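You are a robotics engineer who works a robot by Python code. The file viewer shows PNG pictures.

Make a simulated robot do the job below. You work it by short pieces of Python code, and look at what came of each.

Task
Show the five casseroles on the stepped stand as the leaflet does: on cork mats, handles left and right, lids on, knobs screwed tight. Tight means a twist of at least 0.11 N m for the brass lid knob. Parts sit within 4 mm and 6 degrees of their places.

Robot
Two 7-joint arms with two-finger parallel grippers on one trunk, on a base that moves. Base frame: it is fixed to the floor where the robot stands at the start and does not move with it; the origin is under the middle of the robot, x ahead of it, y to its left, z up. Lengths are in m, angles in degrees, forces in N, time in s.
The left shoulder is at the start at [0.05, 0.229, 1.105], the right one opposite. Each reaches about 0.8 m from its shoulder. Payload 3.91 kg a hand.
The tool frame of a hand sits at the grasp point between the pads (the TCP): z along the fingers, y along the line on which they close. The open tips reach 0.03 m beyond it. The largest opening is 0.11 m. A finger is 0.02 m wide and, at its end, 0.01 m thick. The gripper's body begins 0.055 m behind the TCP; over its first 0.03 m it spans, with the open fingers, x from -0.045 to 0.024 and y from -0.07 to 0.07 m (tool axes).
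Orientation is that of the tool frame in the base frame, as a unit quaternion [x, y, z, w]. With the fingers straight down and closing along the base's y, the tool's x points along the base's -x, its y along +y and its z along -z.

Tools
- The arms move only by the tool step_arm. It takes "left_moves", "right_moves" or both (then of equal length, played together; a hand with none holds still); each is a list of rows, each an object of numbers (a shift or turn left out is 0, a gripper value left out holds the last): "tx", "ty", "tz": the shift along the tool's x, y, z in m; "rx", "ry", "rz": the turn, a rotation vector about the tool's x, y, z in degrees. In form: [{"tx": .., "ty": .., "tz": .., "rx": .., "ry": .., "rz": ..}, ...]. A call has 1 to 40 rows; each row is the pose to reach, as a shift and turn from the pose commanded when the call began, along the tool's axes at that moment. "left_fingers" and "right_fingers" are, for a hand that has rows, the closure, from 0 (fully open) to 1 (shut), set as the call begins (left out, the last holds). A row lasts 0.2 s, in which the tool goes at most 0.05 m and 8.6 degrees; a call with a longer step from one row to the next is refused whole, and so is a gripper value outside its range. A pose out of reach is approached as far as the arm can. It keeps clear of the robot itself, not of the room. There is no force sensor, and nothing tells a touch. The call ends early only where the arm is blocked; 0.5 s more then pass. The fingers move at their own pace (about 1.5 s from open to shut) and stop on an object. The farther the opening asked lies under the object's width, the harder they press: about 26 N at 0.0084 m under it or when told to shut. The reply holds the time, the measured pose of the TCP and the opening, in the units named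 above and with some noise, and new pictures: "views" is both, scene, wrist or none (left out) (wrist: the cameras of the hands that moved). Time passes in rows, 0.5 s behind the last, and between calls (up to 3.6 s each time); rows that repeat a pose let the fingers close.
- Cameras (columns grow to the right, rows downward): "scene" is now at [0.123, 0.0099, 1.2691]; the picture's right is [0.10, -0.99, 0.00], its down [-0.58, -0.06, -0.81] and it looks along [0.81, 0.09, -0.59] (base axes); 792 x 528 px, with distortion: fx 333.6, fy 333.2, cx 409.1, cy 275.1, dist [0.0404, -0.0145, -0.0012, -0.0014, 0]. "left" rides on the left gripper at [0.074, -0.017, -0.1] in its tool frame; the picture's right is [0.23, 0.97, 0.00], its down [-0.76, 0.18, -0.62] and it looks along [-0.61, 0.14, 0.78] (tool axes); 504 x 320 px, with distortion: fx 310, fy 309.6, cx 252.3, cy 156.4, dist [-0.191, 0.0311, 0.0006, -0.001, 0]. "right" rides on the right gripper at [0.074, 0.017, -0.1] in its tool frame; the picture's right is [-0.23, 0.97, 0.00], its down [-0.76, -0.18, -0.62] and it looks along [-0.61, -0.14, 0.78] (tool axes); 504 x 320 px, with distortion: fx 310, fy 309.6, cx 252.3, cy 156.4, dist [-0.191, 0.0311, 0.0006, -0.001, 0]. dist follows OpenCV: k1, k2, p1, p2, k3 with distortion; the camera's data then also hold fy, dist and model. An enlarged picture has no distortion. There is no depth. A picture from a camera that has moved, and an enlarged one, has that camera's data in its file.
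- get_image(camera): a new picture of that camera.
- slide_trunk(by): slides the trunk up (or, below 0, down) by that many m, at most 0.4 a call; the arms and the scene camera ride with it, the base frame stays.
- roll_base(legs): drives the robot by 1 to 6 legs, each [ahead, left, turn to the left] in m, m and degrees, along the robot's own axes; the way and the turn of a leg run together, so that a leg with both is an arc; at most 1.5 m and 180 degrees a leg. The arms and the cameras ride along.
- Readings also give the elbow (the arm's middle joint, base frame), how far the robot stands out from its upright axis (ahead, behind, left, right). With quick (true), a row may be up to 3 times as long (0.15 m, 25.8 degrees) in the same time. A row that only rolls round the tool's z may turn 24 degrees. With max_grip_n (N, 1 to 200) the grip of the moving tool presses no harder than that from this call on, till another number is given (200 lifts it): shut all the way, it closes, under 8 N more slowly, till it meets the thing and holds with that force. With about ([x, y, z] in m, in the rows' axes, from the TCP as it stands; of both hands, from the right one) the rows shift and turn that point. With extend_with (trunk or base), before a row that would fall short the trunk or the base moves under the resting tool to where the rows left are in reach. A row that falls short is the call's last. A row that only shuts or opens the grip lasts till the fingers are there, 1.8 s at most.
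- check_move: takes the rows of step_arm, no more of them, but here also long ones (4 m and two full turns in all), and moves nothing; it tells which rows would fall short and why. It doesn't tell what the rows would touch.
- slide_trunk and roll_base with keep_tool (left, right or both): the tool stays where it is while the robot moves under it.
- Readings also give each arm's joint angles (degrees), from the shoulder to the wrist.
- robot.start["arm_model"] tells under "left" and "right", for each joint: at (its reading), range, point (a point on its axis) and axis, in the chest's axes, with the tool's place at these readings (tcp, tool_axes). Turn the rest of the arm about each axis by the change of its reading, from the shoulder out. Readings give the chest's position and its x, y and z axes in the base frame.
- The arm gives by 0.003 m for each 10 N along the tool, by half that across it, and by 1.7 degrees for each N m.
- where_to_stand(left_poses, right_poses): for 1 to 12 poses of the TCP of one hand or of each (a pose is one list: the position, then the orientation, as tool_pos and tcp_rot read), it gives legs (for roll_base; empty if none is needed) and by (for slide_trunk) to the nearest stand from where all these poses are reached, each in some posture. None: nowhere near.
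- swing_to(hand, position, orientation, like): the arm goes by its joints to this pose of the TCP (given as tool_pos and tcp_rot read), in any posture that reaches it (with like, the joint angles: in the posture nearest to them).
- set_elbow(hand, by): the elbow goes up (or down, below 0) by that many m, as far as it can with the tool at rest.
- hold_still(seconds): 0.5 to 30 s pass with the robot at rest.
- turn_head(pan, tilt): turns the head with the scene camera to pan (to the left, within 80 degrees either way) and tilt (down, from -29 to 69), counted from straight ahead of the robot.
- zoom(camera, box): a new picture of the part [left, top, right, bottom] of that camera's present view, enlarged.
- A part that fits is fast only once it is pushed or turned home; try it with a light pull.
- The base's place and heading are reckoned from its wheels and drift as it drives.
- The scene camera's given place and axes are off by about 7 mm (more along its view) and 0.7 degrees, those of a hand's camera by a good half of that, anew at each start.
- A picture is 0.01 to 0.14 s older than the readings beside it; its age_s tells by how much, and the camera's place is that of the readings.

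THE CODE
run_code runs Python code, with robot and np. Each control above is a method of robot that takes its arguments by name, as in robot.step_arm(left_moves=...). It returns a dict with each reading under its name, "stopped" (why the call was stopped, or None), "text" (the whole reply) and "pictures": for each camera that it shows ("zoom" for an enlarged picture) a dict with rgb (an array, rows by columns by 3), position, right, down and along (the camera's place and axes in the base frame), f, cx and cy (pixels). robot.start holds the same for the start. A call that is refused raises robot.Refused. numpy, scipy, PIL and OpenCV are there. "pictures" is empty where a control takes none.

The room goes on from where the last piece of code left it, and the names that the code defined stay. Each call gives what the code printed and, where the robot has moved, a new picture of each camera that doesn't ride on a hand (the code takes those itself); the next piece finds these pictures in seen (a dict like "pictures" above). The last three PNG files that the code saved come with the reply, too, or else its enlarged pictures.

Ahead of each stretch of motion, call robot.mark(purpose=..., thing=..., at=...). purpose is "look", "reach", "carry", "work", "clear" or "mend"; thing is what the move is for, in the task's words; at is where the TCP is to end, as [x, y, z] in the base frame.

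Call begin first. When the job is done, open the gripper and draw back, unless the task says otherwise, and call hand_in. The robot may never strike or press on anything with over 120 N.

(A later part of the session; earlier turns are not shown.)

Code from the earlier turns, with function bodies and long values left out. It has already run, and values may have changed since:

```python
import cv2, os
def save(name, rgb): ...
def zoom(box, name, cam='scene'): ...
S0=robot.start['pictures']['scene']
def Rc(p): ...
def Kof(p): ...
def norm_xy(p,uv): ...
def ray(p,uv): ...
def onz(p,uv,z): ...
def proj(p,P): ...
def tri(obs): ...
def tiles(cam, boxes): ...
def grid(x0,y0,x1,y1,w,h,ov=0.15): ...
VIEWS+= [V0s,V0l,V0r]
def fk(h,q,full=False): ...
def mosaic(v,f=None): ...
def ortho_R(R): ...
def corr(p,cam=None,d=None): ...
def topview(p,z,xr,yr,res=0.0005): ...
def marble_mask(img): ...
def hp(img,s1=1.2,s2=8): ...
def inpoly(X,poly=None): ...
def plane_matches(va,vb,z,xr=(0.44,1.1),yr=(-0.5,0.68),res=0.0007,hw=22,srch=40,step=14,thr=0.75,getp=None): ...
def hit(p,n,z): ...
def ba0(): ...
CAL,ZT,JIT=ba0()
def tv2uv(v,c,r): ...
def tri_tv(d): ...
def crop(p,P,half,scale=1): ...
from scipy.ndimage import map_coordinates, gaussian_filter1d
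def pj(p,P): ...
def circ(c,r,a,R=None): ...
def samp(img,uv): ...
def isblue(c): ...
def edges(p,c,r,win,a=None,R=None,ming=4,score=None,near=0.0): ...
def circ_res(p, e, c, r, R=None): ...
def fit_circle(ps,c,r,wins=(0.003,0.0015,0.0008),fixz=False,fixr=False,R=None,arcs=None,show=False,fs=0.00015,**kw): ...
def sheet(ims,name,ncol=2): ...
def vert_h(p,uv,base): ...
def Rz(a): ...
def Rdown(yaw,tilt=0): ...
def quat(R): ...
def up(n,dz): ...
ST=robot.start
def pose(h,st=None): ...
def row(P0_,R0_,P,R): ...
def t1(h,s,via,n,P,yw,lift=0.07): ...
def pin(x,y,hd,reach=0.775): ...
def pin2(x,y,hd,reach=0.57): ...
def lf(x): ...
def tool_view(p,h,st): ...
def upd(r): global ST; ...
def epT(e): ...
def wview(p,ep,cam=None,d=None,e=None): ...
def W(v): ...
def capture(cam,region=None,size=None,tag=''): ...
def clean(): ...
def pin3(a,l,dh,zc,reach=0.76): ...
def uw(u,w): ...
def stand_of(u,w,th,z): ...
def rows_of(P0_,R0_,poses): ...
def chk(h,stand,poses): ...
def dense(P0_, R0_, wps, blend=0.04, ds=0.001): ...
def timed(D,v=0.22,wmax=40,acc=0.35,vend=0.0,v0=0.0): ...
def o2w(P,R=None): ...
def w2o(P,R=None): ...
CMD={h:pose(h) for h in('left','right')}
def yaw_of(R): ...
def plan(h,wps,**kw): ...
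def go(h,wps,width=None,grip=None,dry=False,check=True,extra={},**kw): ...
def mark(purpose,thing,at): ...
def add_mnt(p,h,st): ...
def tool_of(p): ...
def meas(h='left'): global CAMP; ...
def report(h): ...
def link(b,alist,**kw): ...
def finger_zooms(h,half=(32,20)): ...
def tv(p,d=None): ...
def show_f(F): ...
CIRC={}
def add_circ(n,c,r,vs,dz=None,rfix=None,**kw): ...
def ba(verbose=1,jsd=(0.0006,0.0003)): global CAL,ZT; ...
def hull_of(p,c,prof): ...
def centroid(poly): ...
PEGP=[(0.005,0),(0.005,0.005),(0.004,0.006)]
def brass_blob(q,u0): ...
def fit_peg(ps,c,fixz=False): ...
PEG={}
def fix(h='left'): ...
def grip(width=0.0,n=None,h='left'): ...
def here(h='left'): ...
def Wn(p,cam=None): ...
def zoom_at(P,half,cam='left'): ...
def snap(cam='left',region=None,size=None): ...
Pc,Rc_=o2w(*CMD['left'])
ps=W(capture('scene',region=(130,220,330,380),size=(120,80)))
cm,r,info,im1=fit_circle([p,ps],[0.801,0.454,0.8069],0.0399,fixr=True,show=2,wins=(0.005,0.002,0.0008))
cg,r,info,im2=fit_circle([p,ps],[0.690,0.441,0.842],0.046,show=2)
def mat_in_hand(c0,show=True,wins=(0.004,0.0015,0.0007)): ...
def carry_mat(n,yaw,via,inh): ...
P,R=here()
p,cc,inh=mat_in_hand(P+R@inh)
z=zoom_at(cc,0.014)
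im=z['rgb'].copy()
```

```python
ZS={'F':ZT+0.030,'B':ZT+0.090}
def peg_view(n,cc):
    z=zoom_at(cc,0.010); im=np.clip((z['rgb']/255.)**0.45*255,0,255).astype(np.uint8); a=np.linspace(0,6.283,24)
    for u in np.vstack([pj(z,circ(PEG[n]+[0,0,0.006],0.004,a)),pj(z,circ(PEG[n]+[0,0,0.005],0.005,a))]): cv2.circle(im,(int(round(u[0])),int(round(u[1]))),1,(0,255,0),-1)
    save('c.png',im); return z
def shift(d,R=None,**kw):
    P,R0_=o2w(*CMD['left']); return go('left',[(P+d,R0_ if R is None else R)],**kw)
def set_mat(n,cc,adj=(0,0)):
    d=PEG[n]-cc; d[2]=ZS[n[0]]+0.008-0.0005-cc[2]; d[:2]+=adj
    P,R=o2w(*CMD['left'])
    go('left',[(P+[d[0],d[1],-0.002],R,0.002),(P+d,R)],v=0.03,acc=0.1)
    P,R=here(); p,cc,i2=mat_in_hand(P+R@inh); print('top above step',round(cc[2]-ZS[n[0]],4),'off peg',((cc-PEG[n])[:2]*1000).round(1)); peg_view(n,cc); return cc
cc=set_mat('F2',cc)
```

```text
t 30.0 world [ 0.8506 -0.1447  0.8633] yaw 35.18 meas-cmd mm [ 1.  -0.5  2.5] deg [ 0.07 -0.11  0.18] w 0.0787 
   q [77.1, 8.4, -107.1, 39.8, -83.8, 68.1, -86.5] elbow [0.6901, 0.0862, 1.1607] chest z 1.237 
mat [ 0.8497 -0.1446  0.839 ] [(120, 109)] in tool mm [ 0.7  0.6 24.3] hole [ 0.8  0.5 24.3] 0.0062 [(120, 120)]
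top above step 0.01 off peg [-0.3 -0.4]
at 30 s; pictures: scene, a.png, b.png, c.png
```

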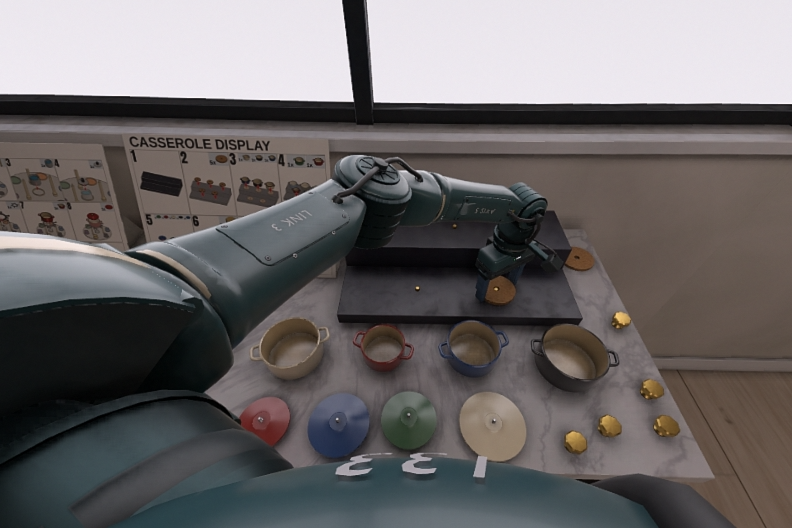

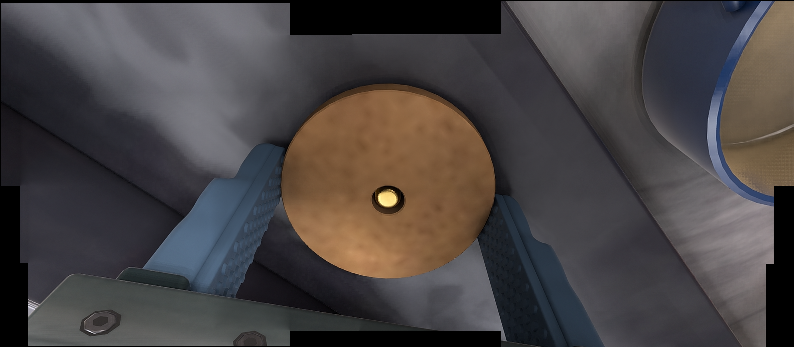

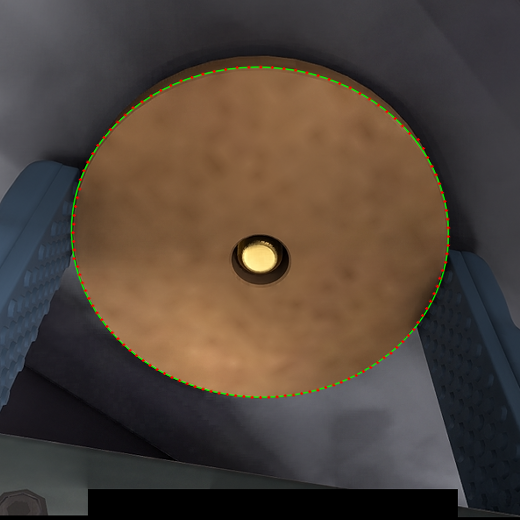

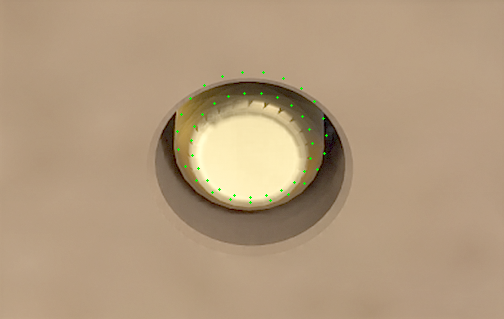

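```python
def go(h,wps,width=None,grip=None,dry=False,check=True,extra={},hold=0,**kw):
    rows,end=plan(h,wps,**kw)
    rows=[dict(tx=0.0)]*hold+rows
    if check or dry:
        t=robot.check_move(**{h+'_moves':rows})['text']
        if dry: print(len(rows),'rows',t); return
        if 'every row' not in t: raise RuntimeError(t)
    a={h+'_moves':rows}; a.update(extra)
    if width is not None: a[h+'_fingers']=float(np.clip(1-width/0.11,0,1))
    if grip is not None: a['max_grip_n']=grip
    r=upd(robot.step_arm(**a)); CMD[h]=end
    report(h)
    if r['stopped'] or 'short' in r['text']:
        print(r['text']); CMD[h]=pose(h); raise RuntimeError('stopped')
    return r
def rebias(d):  # shift my record of the commanded pose by the steady offset seen in free air
    CMD['left']=(CMD['left'][0]+np.asarray(d),CMD['left'][1])
rebias([0.0012,0,0.0004])
def to_mat(n,yaw,via,lift=0.06,width=0.098):
    c=CIRC[n]['c']; P,R=o2w(*CMD['left']); T=np.r_[c[:2],ZT+0.052]
    mark('reach','cork mat',np.r_[c[:2],ZT+0.032])
    go('left',[(P+[0,0,lift],R,0.035)]+via+[(T+[0,0,0.06],Rdown(yaw),0.04),(T,Rdown(yaw))],width=width,hold=2)
    return mat_in_hand(c)
p,cc,inh=to_mat('m3',62,[([0.79,0.2,0.925],Rdown(48),0.1)])
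```

```text
t 36.3 world [0.7692 0.5859 0.8521] yaw 61.97 meas-cmd mm [-1.1 -0.5  1.1] deg [-0.07 -0.13 -0.03] w 0.0975 
   q [87.6, 88.4, -142.2, 50.0, -47.8, 51.2, -145.7] elbow [0.5583, 0.46, 1.216] chest z 1.2355 
mat [0.7705 0.5863 0.8082] [(120, 113)] in tool mm [-0.9 -0.8 43.9] hole [-0.7 -0.8 43.9] 0.0062 [(120, 120)]
at 36 s; pictures: scene, a.png, b.png
```

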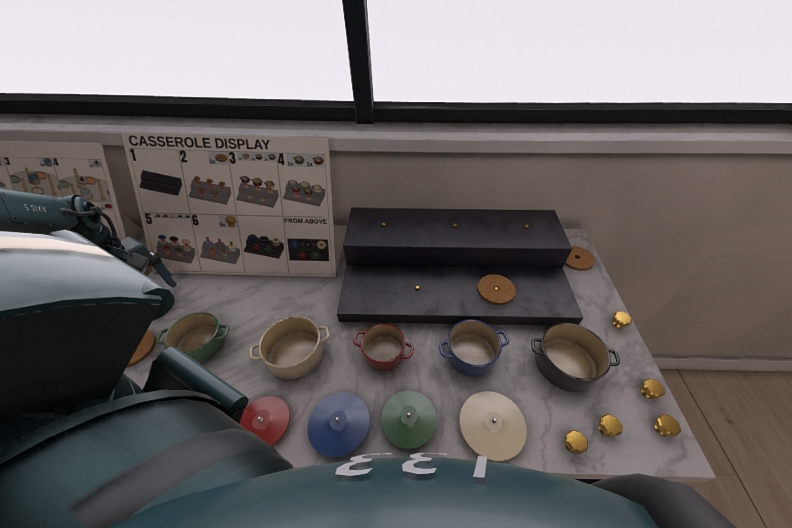

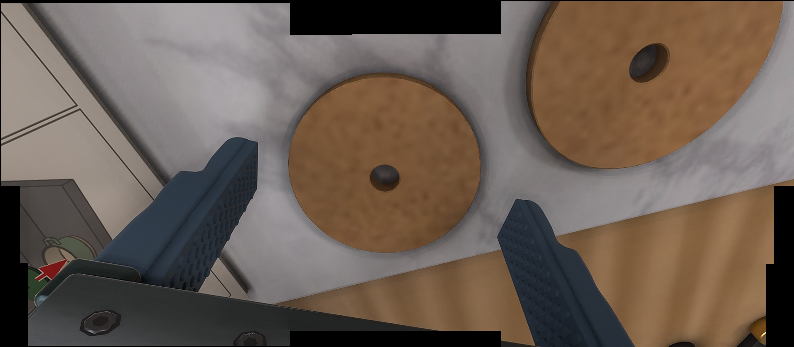

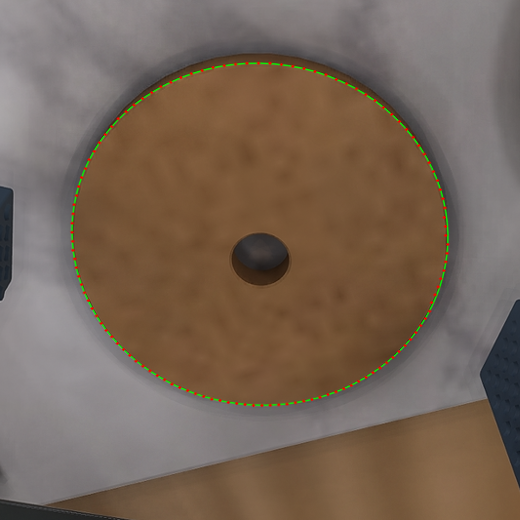

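```python
cur=robot.get_image(camera='scene')['pictures']['scene']; cur['cam']='scene'
pa=wview(dict(S0,cam='scene'),0); pb=Wn(cur)
ims=[]
for pp in (pa,pb):
    im=pp['rgb'].copy()
    ims.append(im)
# column profiles along the plane y=-0.1: list the edges seen at rising elevation
for pp in (pa,pb):
    el=np.radians(np.arange(-35,-2,0.05)); o=pp['position']
    Pn=np.c_[o[0]+0.9*np.ones_like(el),np.full_like(el,-0.1),o[2]+0.9*np.tan(el)]
    g=samp(pp['rgb'],proj(pp,Pn)[None])[0].mean(1); dg=gaussian_filter1d(g,2,order=1)
    k=[i for i in range(2,len(g)-2) if abs(dg[i])>0.6 and abs(dg[i])>=abs(dg[i-1]) and abs(dg[i])>abs(dg[i+1])]
    print(o,[(round(float(np.degrees(el[i])),2),round(float(dg[i]),1)) for i in k])
z=zoom([400,90,560,200],'a.png'); save('b.png',cv2.resize(S0['rgb'][90:200,420:580],None,fx=4,fy=4,interpolation=cv2.INTER_CUBIC)); os.remove('c.png') if os.path.exists('c.png') else None
```

```text
[0.1237 0.021  1.276 ] [(-34.9, 0.7), (-34.55, -3.0), (-32.6, -0.6), (-30.35, -1.4), (-29.95, -1.3), (-29.45, -2.2), (-26.1, 6.1), (-25.4, -0.6), (-22.5, 8.3), (-16.2, -1.7), (-15.7, -3.6), (-14.8, 10.3), (-13.3, 5.8), (-12.7, -10.8), (-12.1, -9.0), (-10.45, 7.7), (-10.1, 28.9)]
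[0.3716 0.0112 1.3862] [(-28.35, -0.9), (-27.85, -3.4), (-27.15, 7.4), (-25.45, 5.5), (-24.2, -5.4), (-23.7, -3.2), (-22.95, -6.0), (-22.6, 0.7), (-21.1, 4.4), (-20.8, -0.8), (-20.6, -1.0), (-20.2, 32.7), (-8.5, -44.9)]
at 36 s; pictures: a.png, b.png
```

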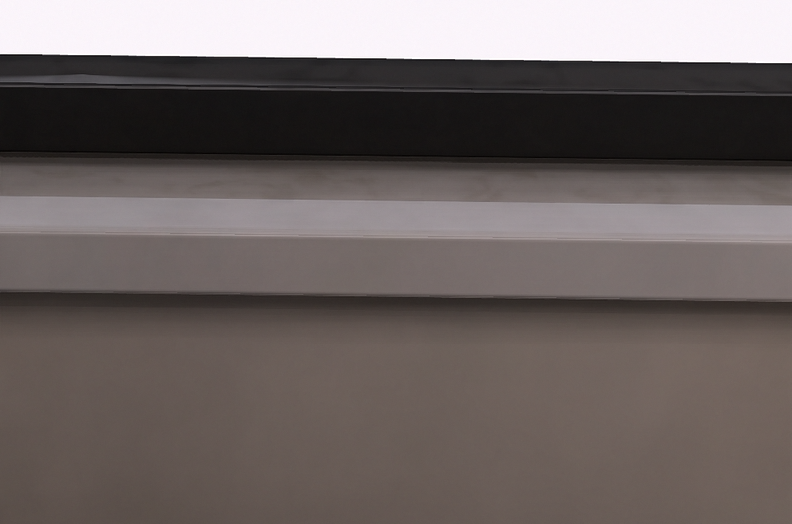

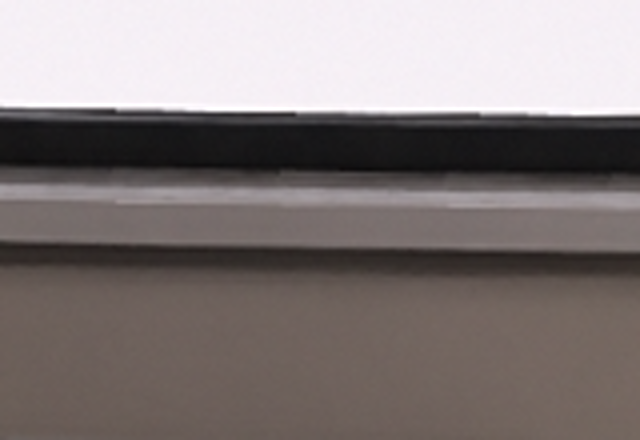

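```python
TY=3.42
def Pw_(u,w,z): return uw(u,w)+[0,0,z]
def to_uw(P): return (Rz(-TY)@(np.asarray(P)-[0.499,0,0]))
print({n:to_uw(PEG[n]).round(4).tolist() for n in PEG})
zs=robot.zoom(camera='scene',box=[380,95,540,200])['pictures']['zoom']; zs=Wn(zs,'scene')
lines=[]
for nm,pp in (('scene',zs),('left',W(VIEWS[5])),('S0',pa)):
    o=to_uw(pp['position']); zz=np.arange(0.97,1.16,0.0003); G_=[]
    for w_ in np.linspace(-0.09,-0.02,15):
        Pn=np.array([Pw_(0.57,w_,z_) for z_ in zz]); G_.append(samp(pp['rgb'],proj(pp,Pn)[None])[0].mean(1))
    g=np.mean(G_,0); dg=gaussian_filter1d(g,2,order=1)
    k=[i for i in range(2,len(g)-2) if abs(dg[i])>0.5 and abs(dg[i])>=abs(dg[i-1]) and abs(dg[i])>abs(dg[i+1])]
    print(nm,o,[(round(float(zz[i]),4),round(float(dg[i]),1)) for i in k])
save('a.png',VIEWS[5]['m']['rgb'][::2,::2])
q=tool_view(pa,'left',robot.start); im=cv2.resize(S0['rgb'][0:180,240:440],None,fx=4,fy=4,interpolation=cv2.INTER_CUBIC); save('b.png',im)
```

```text
{'B1': [0.482, 0.0852, 0.8896], 'B2': [0.4821, -0.08, 0.8895], 'B3': [0.4821, -0.2452, 0.8894], 'F1': [0.3419, 0.0053, 0.8296], 'F2': [0.3418, -0.1649, 0.8297]}
scene [-0.1265  0.0188  1.3862] [(1.0021, -0.5), (1.0096, -0.7), (1.0123, -1.0), (1.0156, -1.3), (1.018, -1.6), (1.0246, 7.3), (1.0519, 5.9), (1.0558, 1.2), (1.0687, -6.6), (1.0738, -1.0), (1.0801, -1.4), (1.0828, -3.9), (1.0858, -4.2), (1.0879, -3.3), (1.0894, 0.6), (1.1146, 8.7), (1.1158, -2.8), (1.1167, 4.0), (1.1182, -3.5), (1.1248, -0.7), (1.1278, 40.1), (1.1419, -45.9)]
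left [ 0.1896 -0.0892  1.4199] [(1.0297, 3.5), (1.0552, 4.0), (1.0603, 0.9), (1.0855, -8.5), (1.0873, 2.2), (1.0942, -0.5), (1.1038, -1.0), (1.1083, -1.2), (1.1128, -2.6), (1.1176, -7.5), (1.1194, 0.7), (1.1272, 0.7), (1.1395, -0.8), (1.1419, 2.0), (1.1437, -2.6), (1.1461, -1.1), (1.1485, -1.2), (1.1506, -1.3), (1.1527, -0.7)]
S0 [-0.3734  0.0433  1.276 ] [(0.9982, -0.7), (1.0087, -1.7), (1.0189, -0.6), (1.0243, 5.1), (1.0501, 3.7), (1.0549, 0.7), (1.0603, -4.6), (1.0723, -3.6), (1.0996, 3.9), (1.1032, -2.3), (1.1059, 18.1), (1.1107, -0.7)]
at 36 s; pictures: a.png, b.png
```

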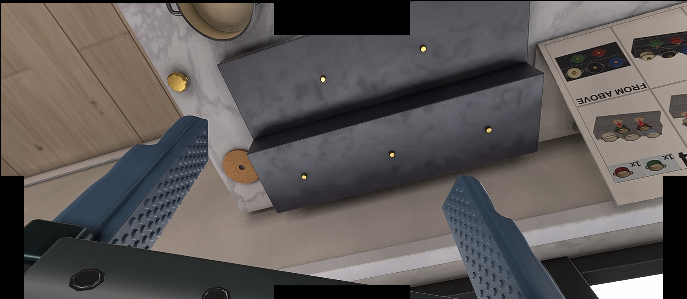

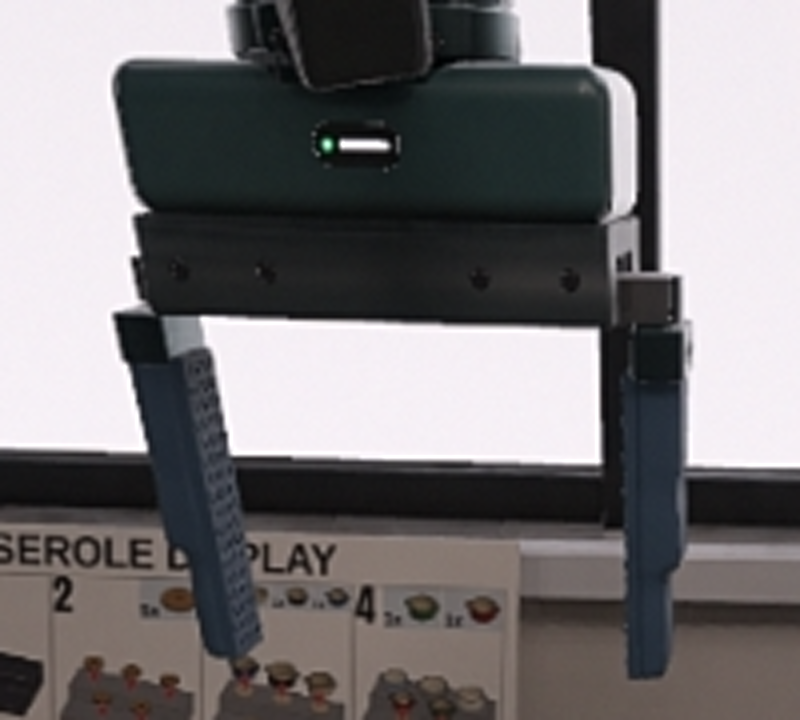

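```python
def take_mat(cc,inh):
    P,R=here(); d=R@(inh-[0,0.0004,0.0242])
    shift(d,v=0.06,acc=0.2)
    p,cc,inh=mat_in_hand(cc)
    assert abs(inh[0])<0.004 and abs(inh[1])<0.006 and 0.022<inh[2]<0.0262,inh
    grip(0.0); p,cc,inh=mat_in_hand(cc)
    assert 0.074<ST['left_gripper_width']<0.082
    return cc,inh
cc,inh=take_mat(cc,inh)
carry_mat('B1',45,[([0.80,0.27,0.96],Rdown(52),0.1)],inh)
P,R=here(); p,cc,inh=mat_in_hand(P+R@inh); print((cc-PEG['B1'])*1000); z=peg_view('B1',cc)
```

```text
t 37.6 world [0.771  0.5857 0.8316] yaw 62.03 meas-cmd mm [-0.7 -0.7  0.3] deg [ 0.03 -0.11  0.03] w 0.0975 
   q [75.5, 83.8, -139.4, 45.7, -35.9, 48.6, -151.0] elbow [0.5763, 0.4488, 1.208] chest z 1.2342 
mat [0.7704 0.5858 0.8071] [(120, 116)] in tool mm [ 0.3  0.7 24.5] hole [ 0.4  0.6 24.5] 0.0062 [(120, 120)]
t 38.6 world [0.7711 0.5857 0.8316] yaw 62.02 meas-cmd mm [-0.7 -0.7  0.3] deg [ 0.04 -0.13  0.02] w 0.077 
   q [75.5, 83.8, -139.4, 45.7, -35.9, 48.5, -151.0] elbow [0.5763, 0.4488, 1.208] chest z 1.2341 
mat [0.7706 0.5857 0.807 ] [(115, 101)] in tool mm [ 0.3  0.5 24.6] hole [ 0.4  0.5 24.6] 0.0062 [(120, 120)]
t 42.6 world [0.9747 0.1137 0.9344] yaw 45.25 meas-cmd mm [-1.1 -0.1  1.1] deg [ 0.01 -0.16  0.25] w 0.0769 
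   q [80.6, 38.4, -95.4, 41.5, -86.5, 76.8, -105.5] elbow [0.7134, 0.2407, 1.1917] chest z 1.2336 
mat [0.9741 0.1138 0.9095] [(115, 104)] in tool mm [ 0.4  0.5 24.8] hole [ 0.5  0.5 24.8] 0.0062 [(120, 120)]
[-1.0239 -0.0566 19.9135]
at 43 s; pictures: scene, a.png, b.png, c.png
```

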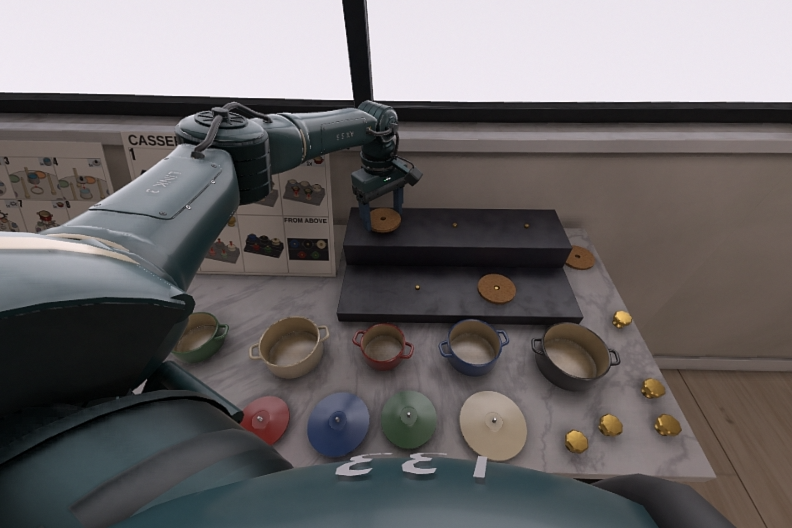

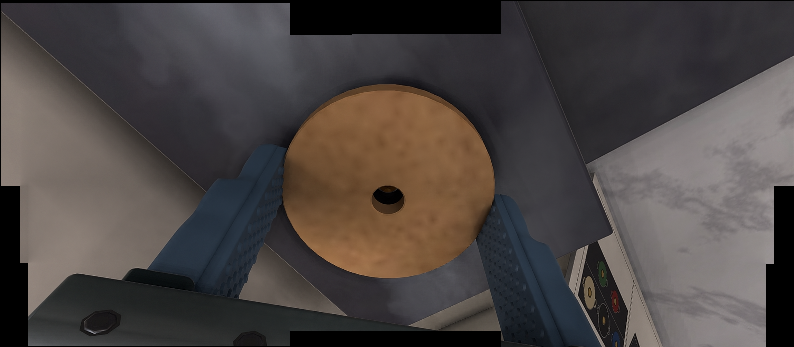

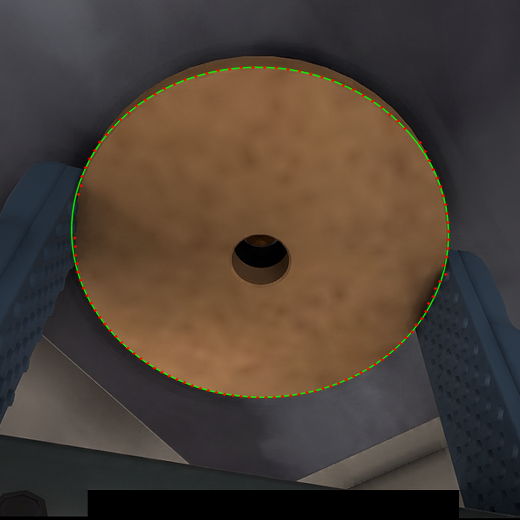

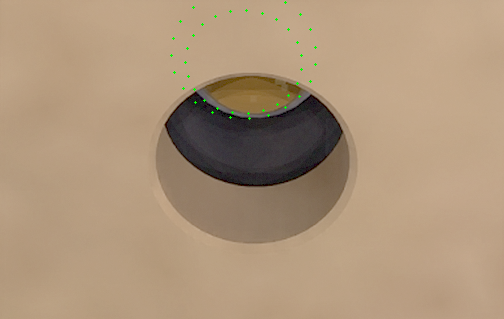

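```python
ZS={'F':0.830,'B':0.890}
cc=set_mat('B1',cc,adj=(-0.0005,0.0003))
```

```text
t 43.8 world [0.976  0.1139 0.922 ] yaw 45.20 meas-cmd mm [-0.2 -0.2  0.8] deg [ 0.04 -0.27  0.2 ] w 0.0769 
   q [79.3, 37.5, -95.3, 39.6, -86.4, 75.7, -106.5] elbow [0.7085, 0.2369, 1.183] chest z 1.2336 
mat [0.9755 0.114  0.8972] [(115, 104)] in tool mm [ 0.5  0.5 24.8] hole [ 0.6  0.5 24.8] 0.0062 [(120, 119)]
top above step 0.0072 off peg [0.4 0.1]
at 44 s; pictures: scene, a.png, b.png, c.png
```

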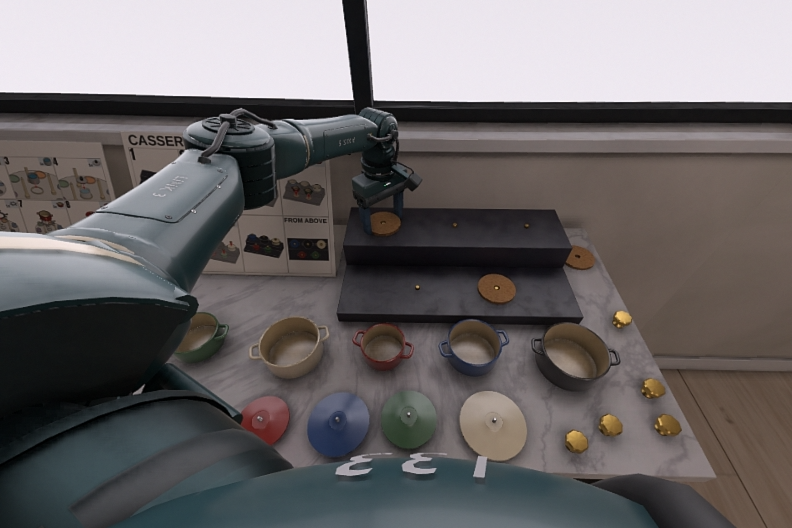

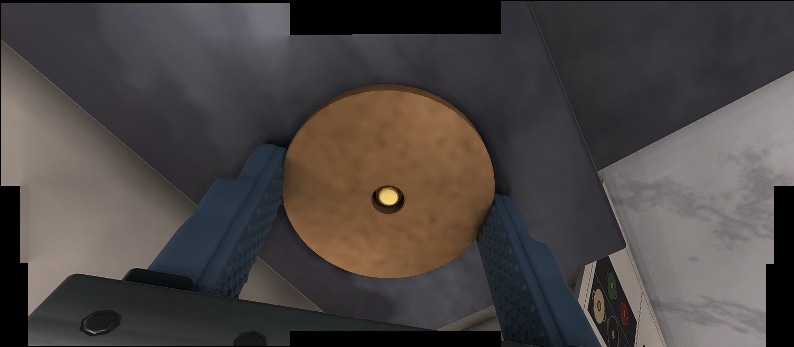

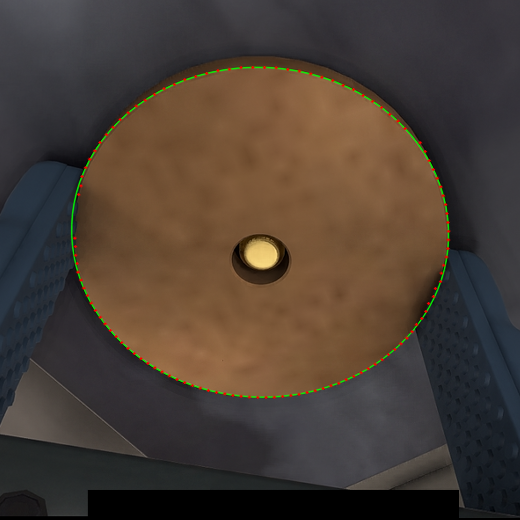

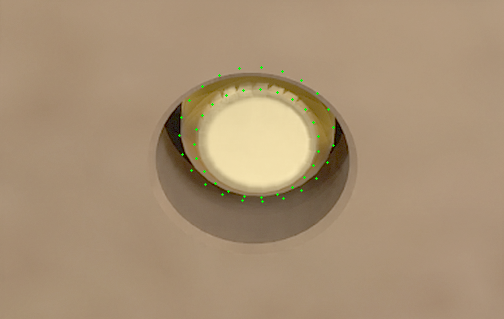

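```python
p,cc,inh=to_mat('m2',64,[([0.79,0.26,0.965],Rdown(54),0.1)],lift=0.05)
```

```text
t 48.8 world [0.6681 0.5649 0.8508] yaw 64.03 meas-cmd mm [-1.5 -1.8 -0.3] deg [-0.04  0.01  0.03] w 0.0978 
   q [87.7, 112.5, -127.9, 78.9, -79.8, 51.2, -127.2] elbow [0.4401, 0.5, 1.2257] chest z 1.2343 
mat [0.6692 0.5653 0.8066] [(120, 114)] in tool mm [-0.8 -0.8 44.2] hole [-0.7 -0.8 44.2] 0.0062 [(120, 120)]
at 49 s; pictures: scene, a.png, b.png
```

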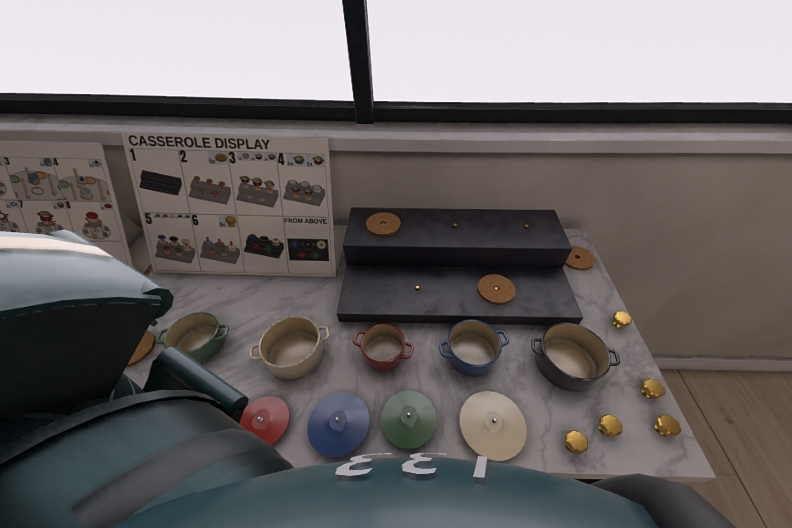

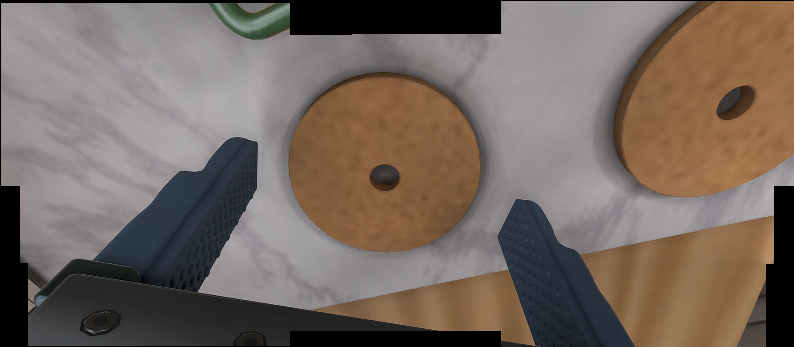

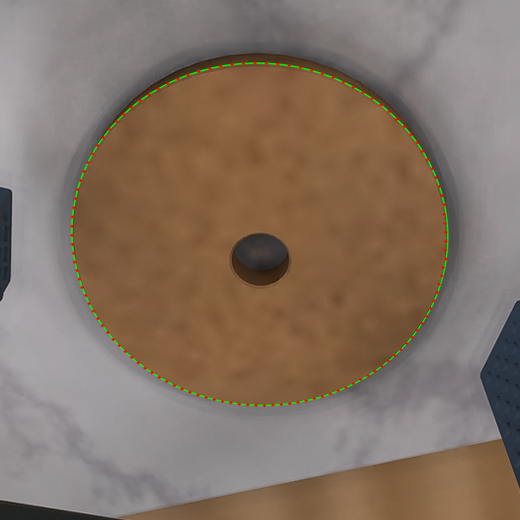

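```python
rebias([-0.0008,-0.0005,0.0003])
cc,inh=take_mat(cc,inh)
carry_mat('F1',45,[([0.76,0.27,0.915],Rdown(54),0.1)],inh)
P,R=here(); p,cc,inh=mat_in_hand(P+R@inh); print((cc-PEG['F1'])*1000); z=peg_view('F1',cc)
```

```text
t 49.9 world [0.6691 0.5665 0.8323] yaw 64.11 meas-cmd mm [-1.1  0.3  1. ] deg [0.16 0.02 0.11] w 0.0978 
   q [89.7, 109.7, -134.0, 76.1, -76.8, 47.4, -128.5] elbow [0.4571, 0.4985, 1.2193] chest z 1.2343 
mat [0.6693 0.5666 0.8079] [(120, 112)] in tool mm [-0.1 -0.1 24.5] hole [ 0.  -0.2 24.5] 0.0062 [(120, 120)]
t 51.2 world [0.6694 0.5664 0.8326] yaw 64.09 meas-cmd mm [-0.8  0.2  1.3] deg [ 0.14 -0.04  0.09] w 0.0732 
   q [89.7, 109.7, -133.9, 76.1, -76.8, 47.4, -128.5] elbow [0.4558, 0.4971, 1.2229] chest z 1.2342 
mat [0.6691 0.5672 0.808 ] [(111, 97)] in tool mm [-0.5  0.5 24.6] hole [-0.4  0.5 24.6] 0.0062 [(120, 118)]
Traceback (most recent call last):
  File "code53", line 2, in <module>
    cc,inh=take_mat(cc,inh)
           ~~~~~~~~^^^^^^^^
  File "code50", line 7, in take_mat
    assert 0.074<ST['left_gripper_width']<0.082
           ^^^^^^^^^^^^^^^^^^^^^^^^^^^^^^^^^^^^
AssertionError
at 51 s; pictures: scene, a.png, b.png
```

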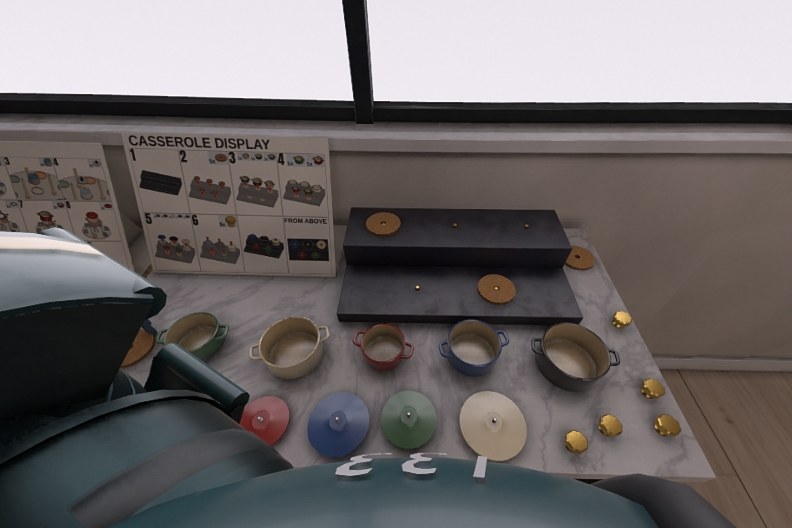

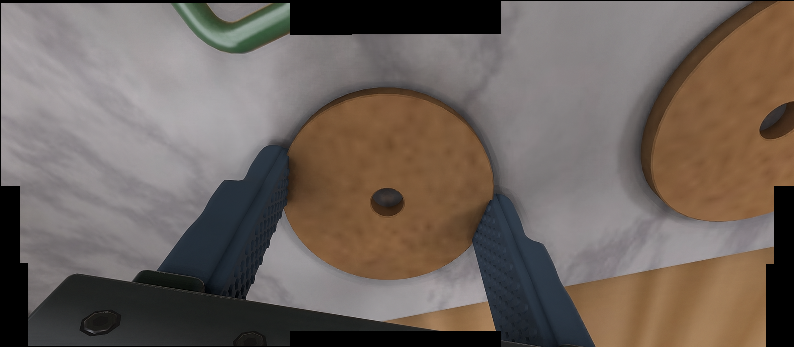

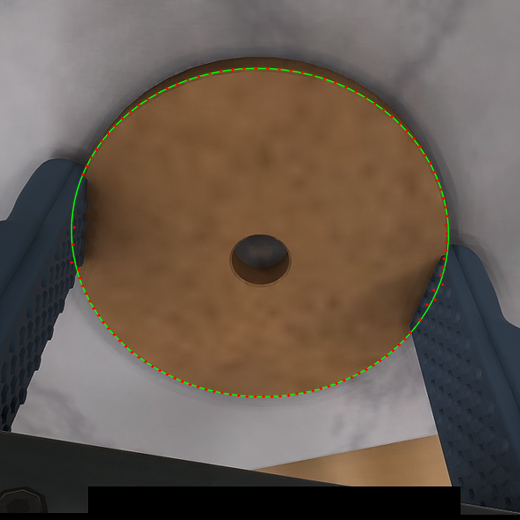

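```python
inh=np.array([-0.0004,0.0005,0.0246])
def carry_mat(n,yaw,via,inh,**kw):
    pg=PEG[n]; R=Rdown(yaw); T=pg+[0,0,0.008+0.011]-R@inh
    mark('carry','cork mat',T-[0,0,0.011])
    P,R0_=o2w(*CMD['left'])
    go('left',[(P+[0,0,0.07],R0_,0.04)]+via+[(T+[0,0,0.04],R,0.035),(T,R)],**kw)
    return T
carry_mat('F1',45,[([0.76,0.27,0.915],Rdown(54),0.1)],inh,grip=10)
P,R=here(); p,cc,inh=mat_in_hand(P+R@inh); print((cc-PEG['F1'])*1000); z=peg_view('F1',cc)
```

```text
t 55.5 world [0.8413 0.0255 0.8747] yaw 45.00 meas-cmd mm [1.2 0.4 1.5] deg [-0.36 -0.18  0.  ] w 0.0736 
   q [78.9, 43.2, -104.6, 79.4, -94.3, 66.5, -70.6] elbow [0.7044, 0.2676, 1.1828] chest z 1.2336 
mat [0.8412 0.0255 0.8503] [(89, 68)] in tool mm [ 0.   0.2 24.3] hole [-0.2  0.5 24.3] 0.0062 [(120, 120)]
[ 1.1774 -0.2037 20.7555]
at 55 s; pictures: scene, a.png, b.png, c.png
```

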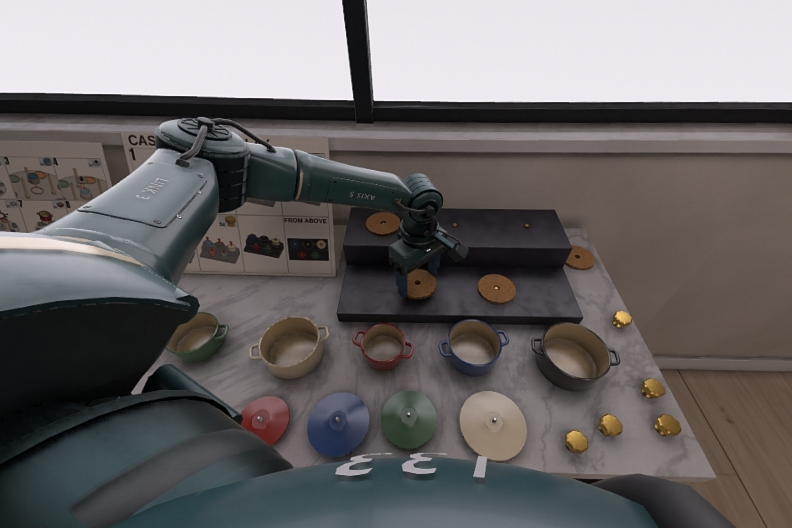

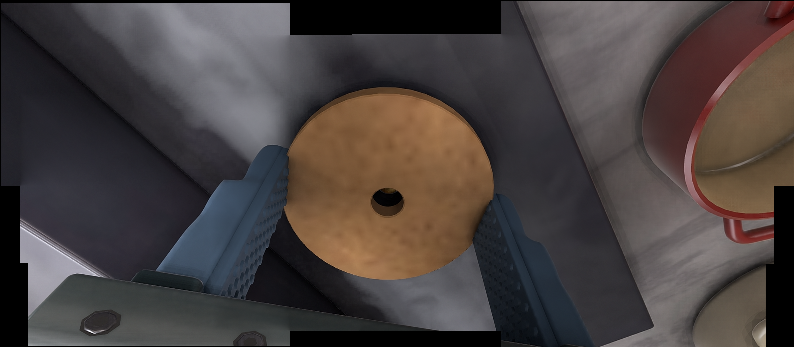

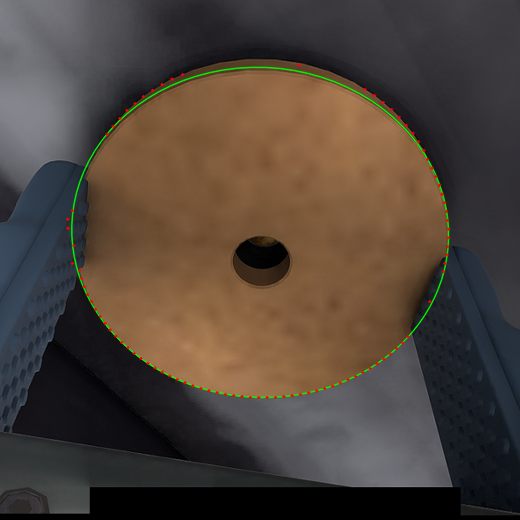

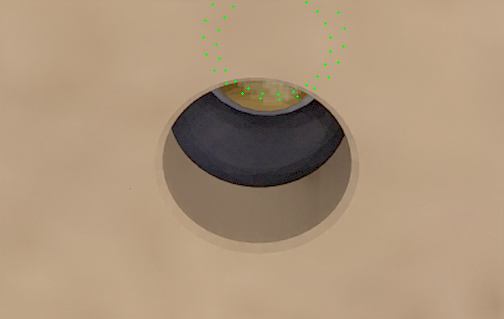

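```python
inh=np.array([-0.0004,0.0005,0.0246])
cc=set_mat('F1',cc,adj=(0.001,0.0))
```

```text
t 56.4 world [0.8412 0.0256 0.8623] yaw 45.02 meas-cmd mm [1.3 0.3 1.9] deg [-0.09 -0.09  0.02] w 0.0736 
   q [77.7, 42.4, -104.8, 78.0, -94.7, 65.4, -70.9] elbow [0.7058, 0.2647, 1.1785] chest z 1.2337 
mat [0.8412 0.0263 0.8375] [(107, 102)] in tool mm [-0.5  0.6 24.8] hole [-0.5  0.6 24.8] 0.0062 [(118, 112)]
top above step 0.0075 off peg [1.2 0.6]
at 56 s; pictures: scene, a.png, b.png, c.png
```

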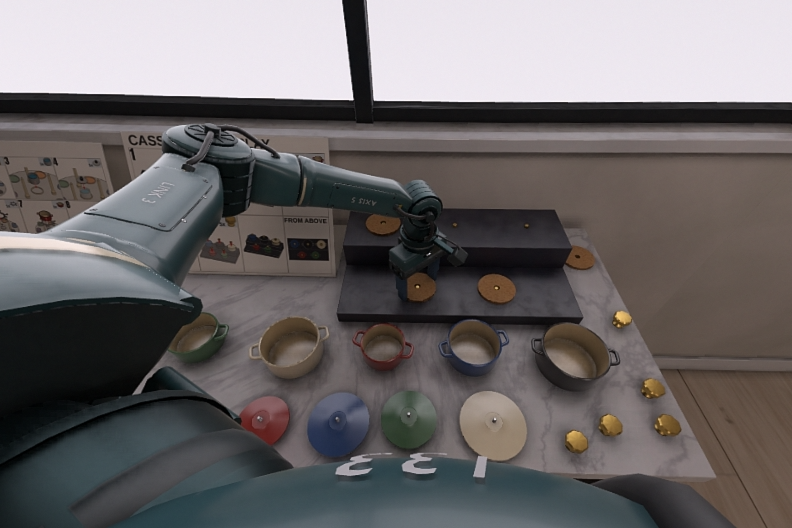

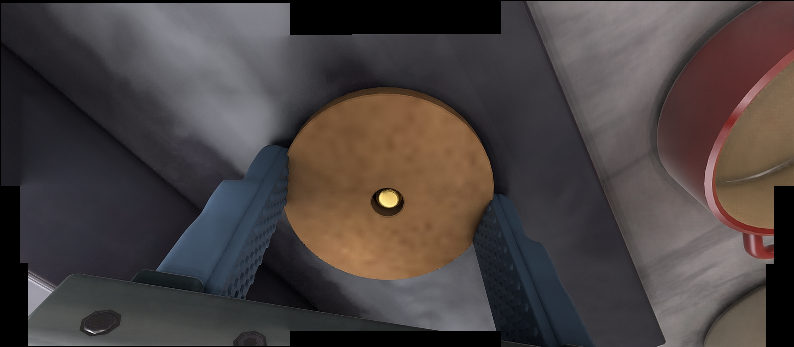

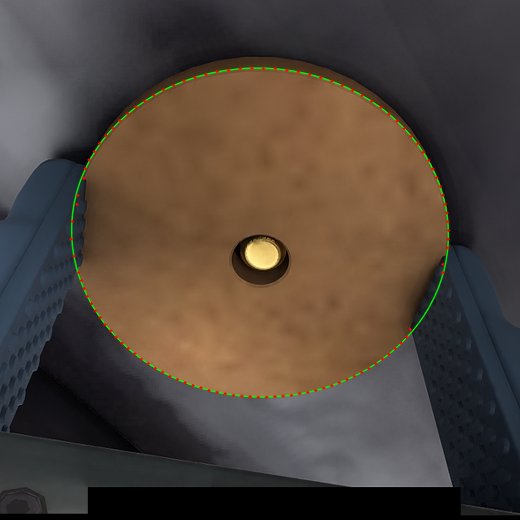

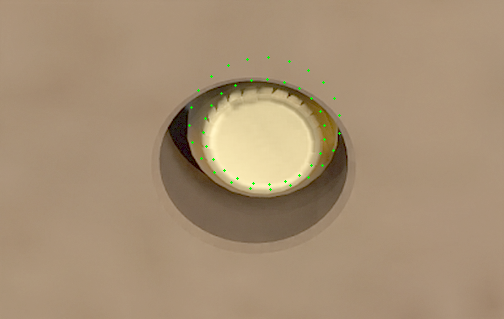

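```python
p,cc,inh=to_mat('m1',78,[([0.72,0.27,0.925],Rdown(58),0.1)])
print(pin3(0.075,-0.225,0,1.237))
def stand_b(u,w,th,z=1.234):
    b=uw(u,w); return (b[0],b[1],TY-th,z)
sB=stand_b(-0.278,-0.205,75); sC=stand_b(-0.278,-0.205,47); print(sB,sC)
```

```text
t 61.7 world [0.5351 0.5645 0.8498] yaw 78.07 meas-cmd mm [-0.3 -0.3 -1.2] deg [ 0.07 -0.19  0.07] w 0.097 
   q [79.4, 132.0, -128.2, 95.8, -85.9, 43.5, -116.2] elbow [0.3351, 0.4918, 1.2572] chest z 1.2328 
mat [0.5358 0.564  0.806 ] [(120, 112)] in tool mm [ 0.5 -0.7 43.8] hole [ 0.6 -0.7 43.8] 0.0062 [(120, 118)]
(array([ 0.23 , -0.227]), -26, 1.237, 'legs: [[0.075, -0.225, 0.0]] by: 0.0')
(np.float64(0.2337243382376421), np.float64(-0.22121894872850087), -71.58, 1.234) (np.float64(0.2337243382376421), np.float64(-0.22121894872850087), -43.58, 1.234)
at 62 s; pictures: scene, a.png, b.png
```

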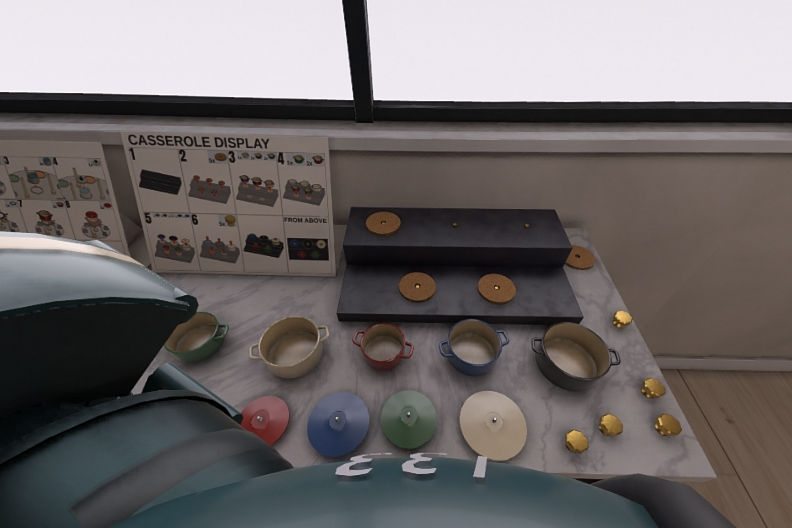

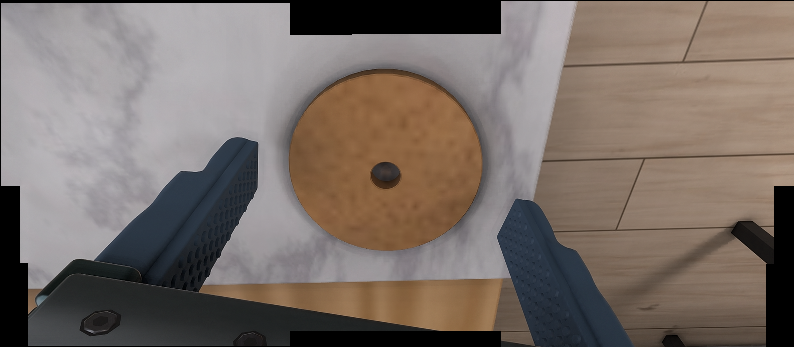

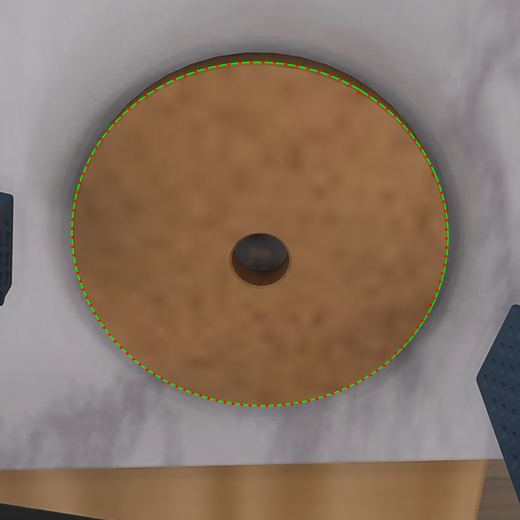

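```python
SA=capture('scene',tag='A3'); 
def t2(s,pts):
    r=chk('left',s,[(P,Rdown(y)) for P,y in pts]); return r['text'][:200]
P_=lambda u,w,z: Pw_(u,w,z)
print('B',t2(sB,[(P_(0.35,0.1,0.98),50),(P_(0.482,-0.08,0.97),60),(P_(0.482,-0.08,0.922),60),(P_(0.482,-0.08,0.97),60),(P_(0.471,-0.389,0.97),93),(P_(0.471,-0.389,0.831),93),(P_(0.471,-0.389,0.97),93),(P_(0.482,-0.245,0.97),80),(P_(0.482,-0.245,0.922),80)]))
st=[(P_(0.2,0.3,0.97),70),(P_(0.3,0.0,0.97),60)]
for n,u,w,z,y in [('Lblack',.061,.423,.848,90),('Lred',.065,.257,.848,80),('Lblue',.065,.133,.848,70),('Lgreen',.074,.017,.848,50),('Lcream',.068,-.121,.848,30),('k1',.042,-.246,.84,10),('k3',.069,-.399,.84,0),('Pg',.17,.425,.835,93),('Pblue',.152,-.10,.84,93),('Pblack',.128,-.28,.845,93),('B1k',.482,.085,1.01,60),('B3k',.482,-.245,1.01,30)]:
    print(n,t2(sC,st+[(P_(max(u,0.2),w,max(z+0.03,0.93)),y),(P_(u,w,z+0.02),y),(P_(u,w,z),y)]))
clean()
```

```text
B every row is in reach
Lblack every row is in reach
Lred every row is in reach
Lblue every row is in reach
Lgreen every row is in reach
Lcream every row is in reach
k1 every row is in reach
k3 every row is in reach
Pg every row is in reach
Pblue every row is in reach
Pblack every row is in reach
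B1k every row is in reach
B3k every row is in reach
at 62 s; pictures: scene, 720_zoom.png, 721_zoom.png, 722_zoom.png
```

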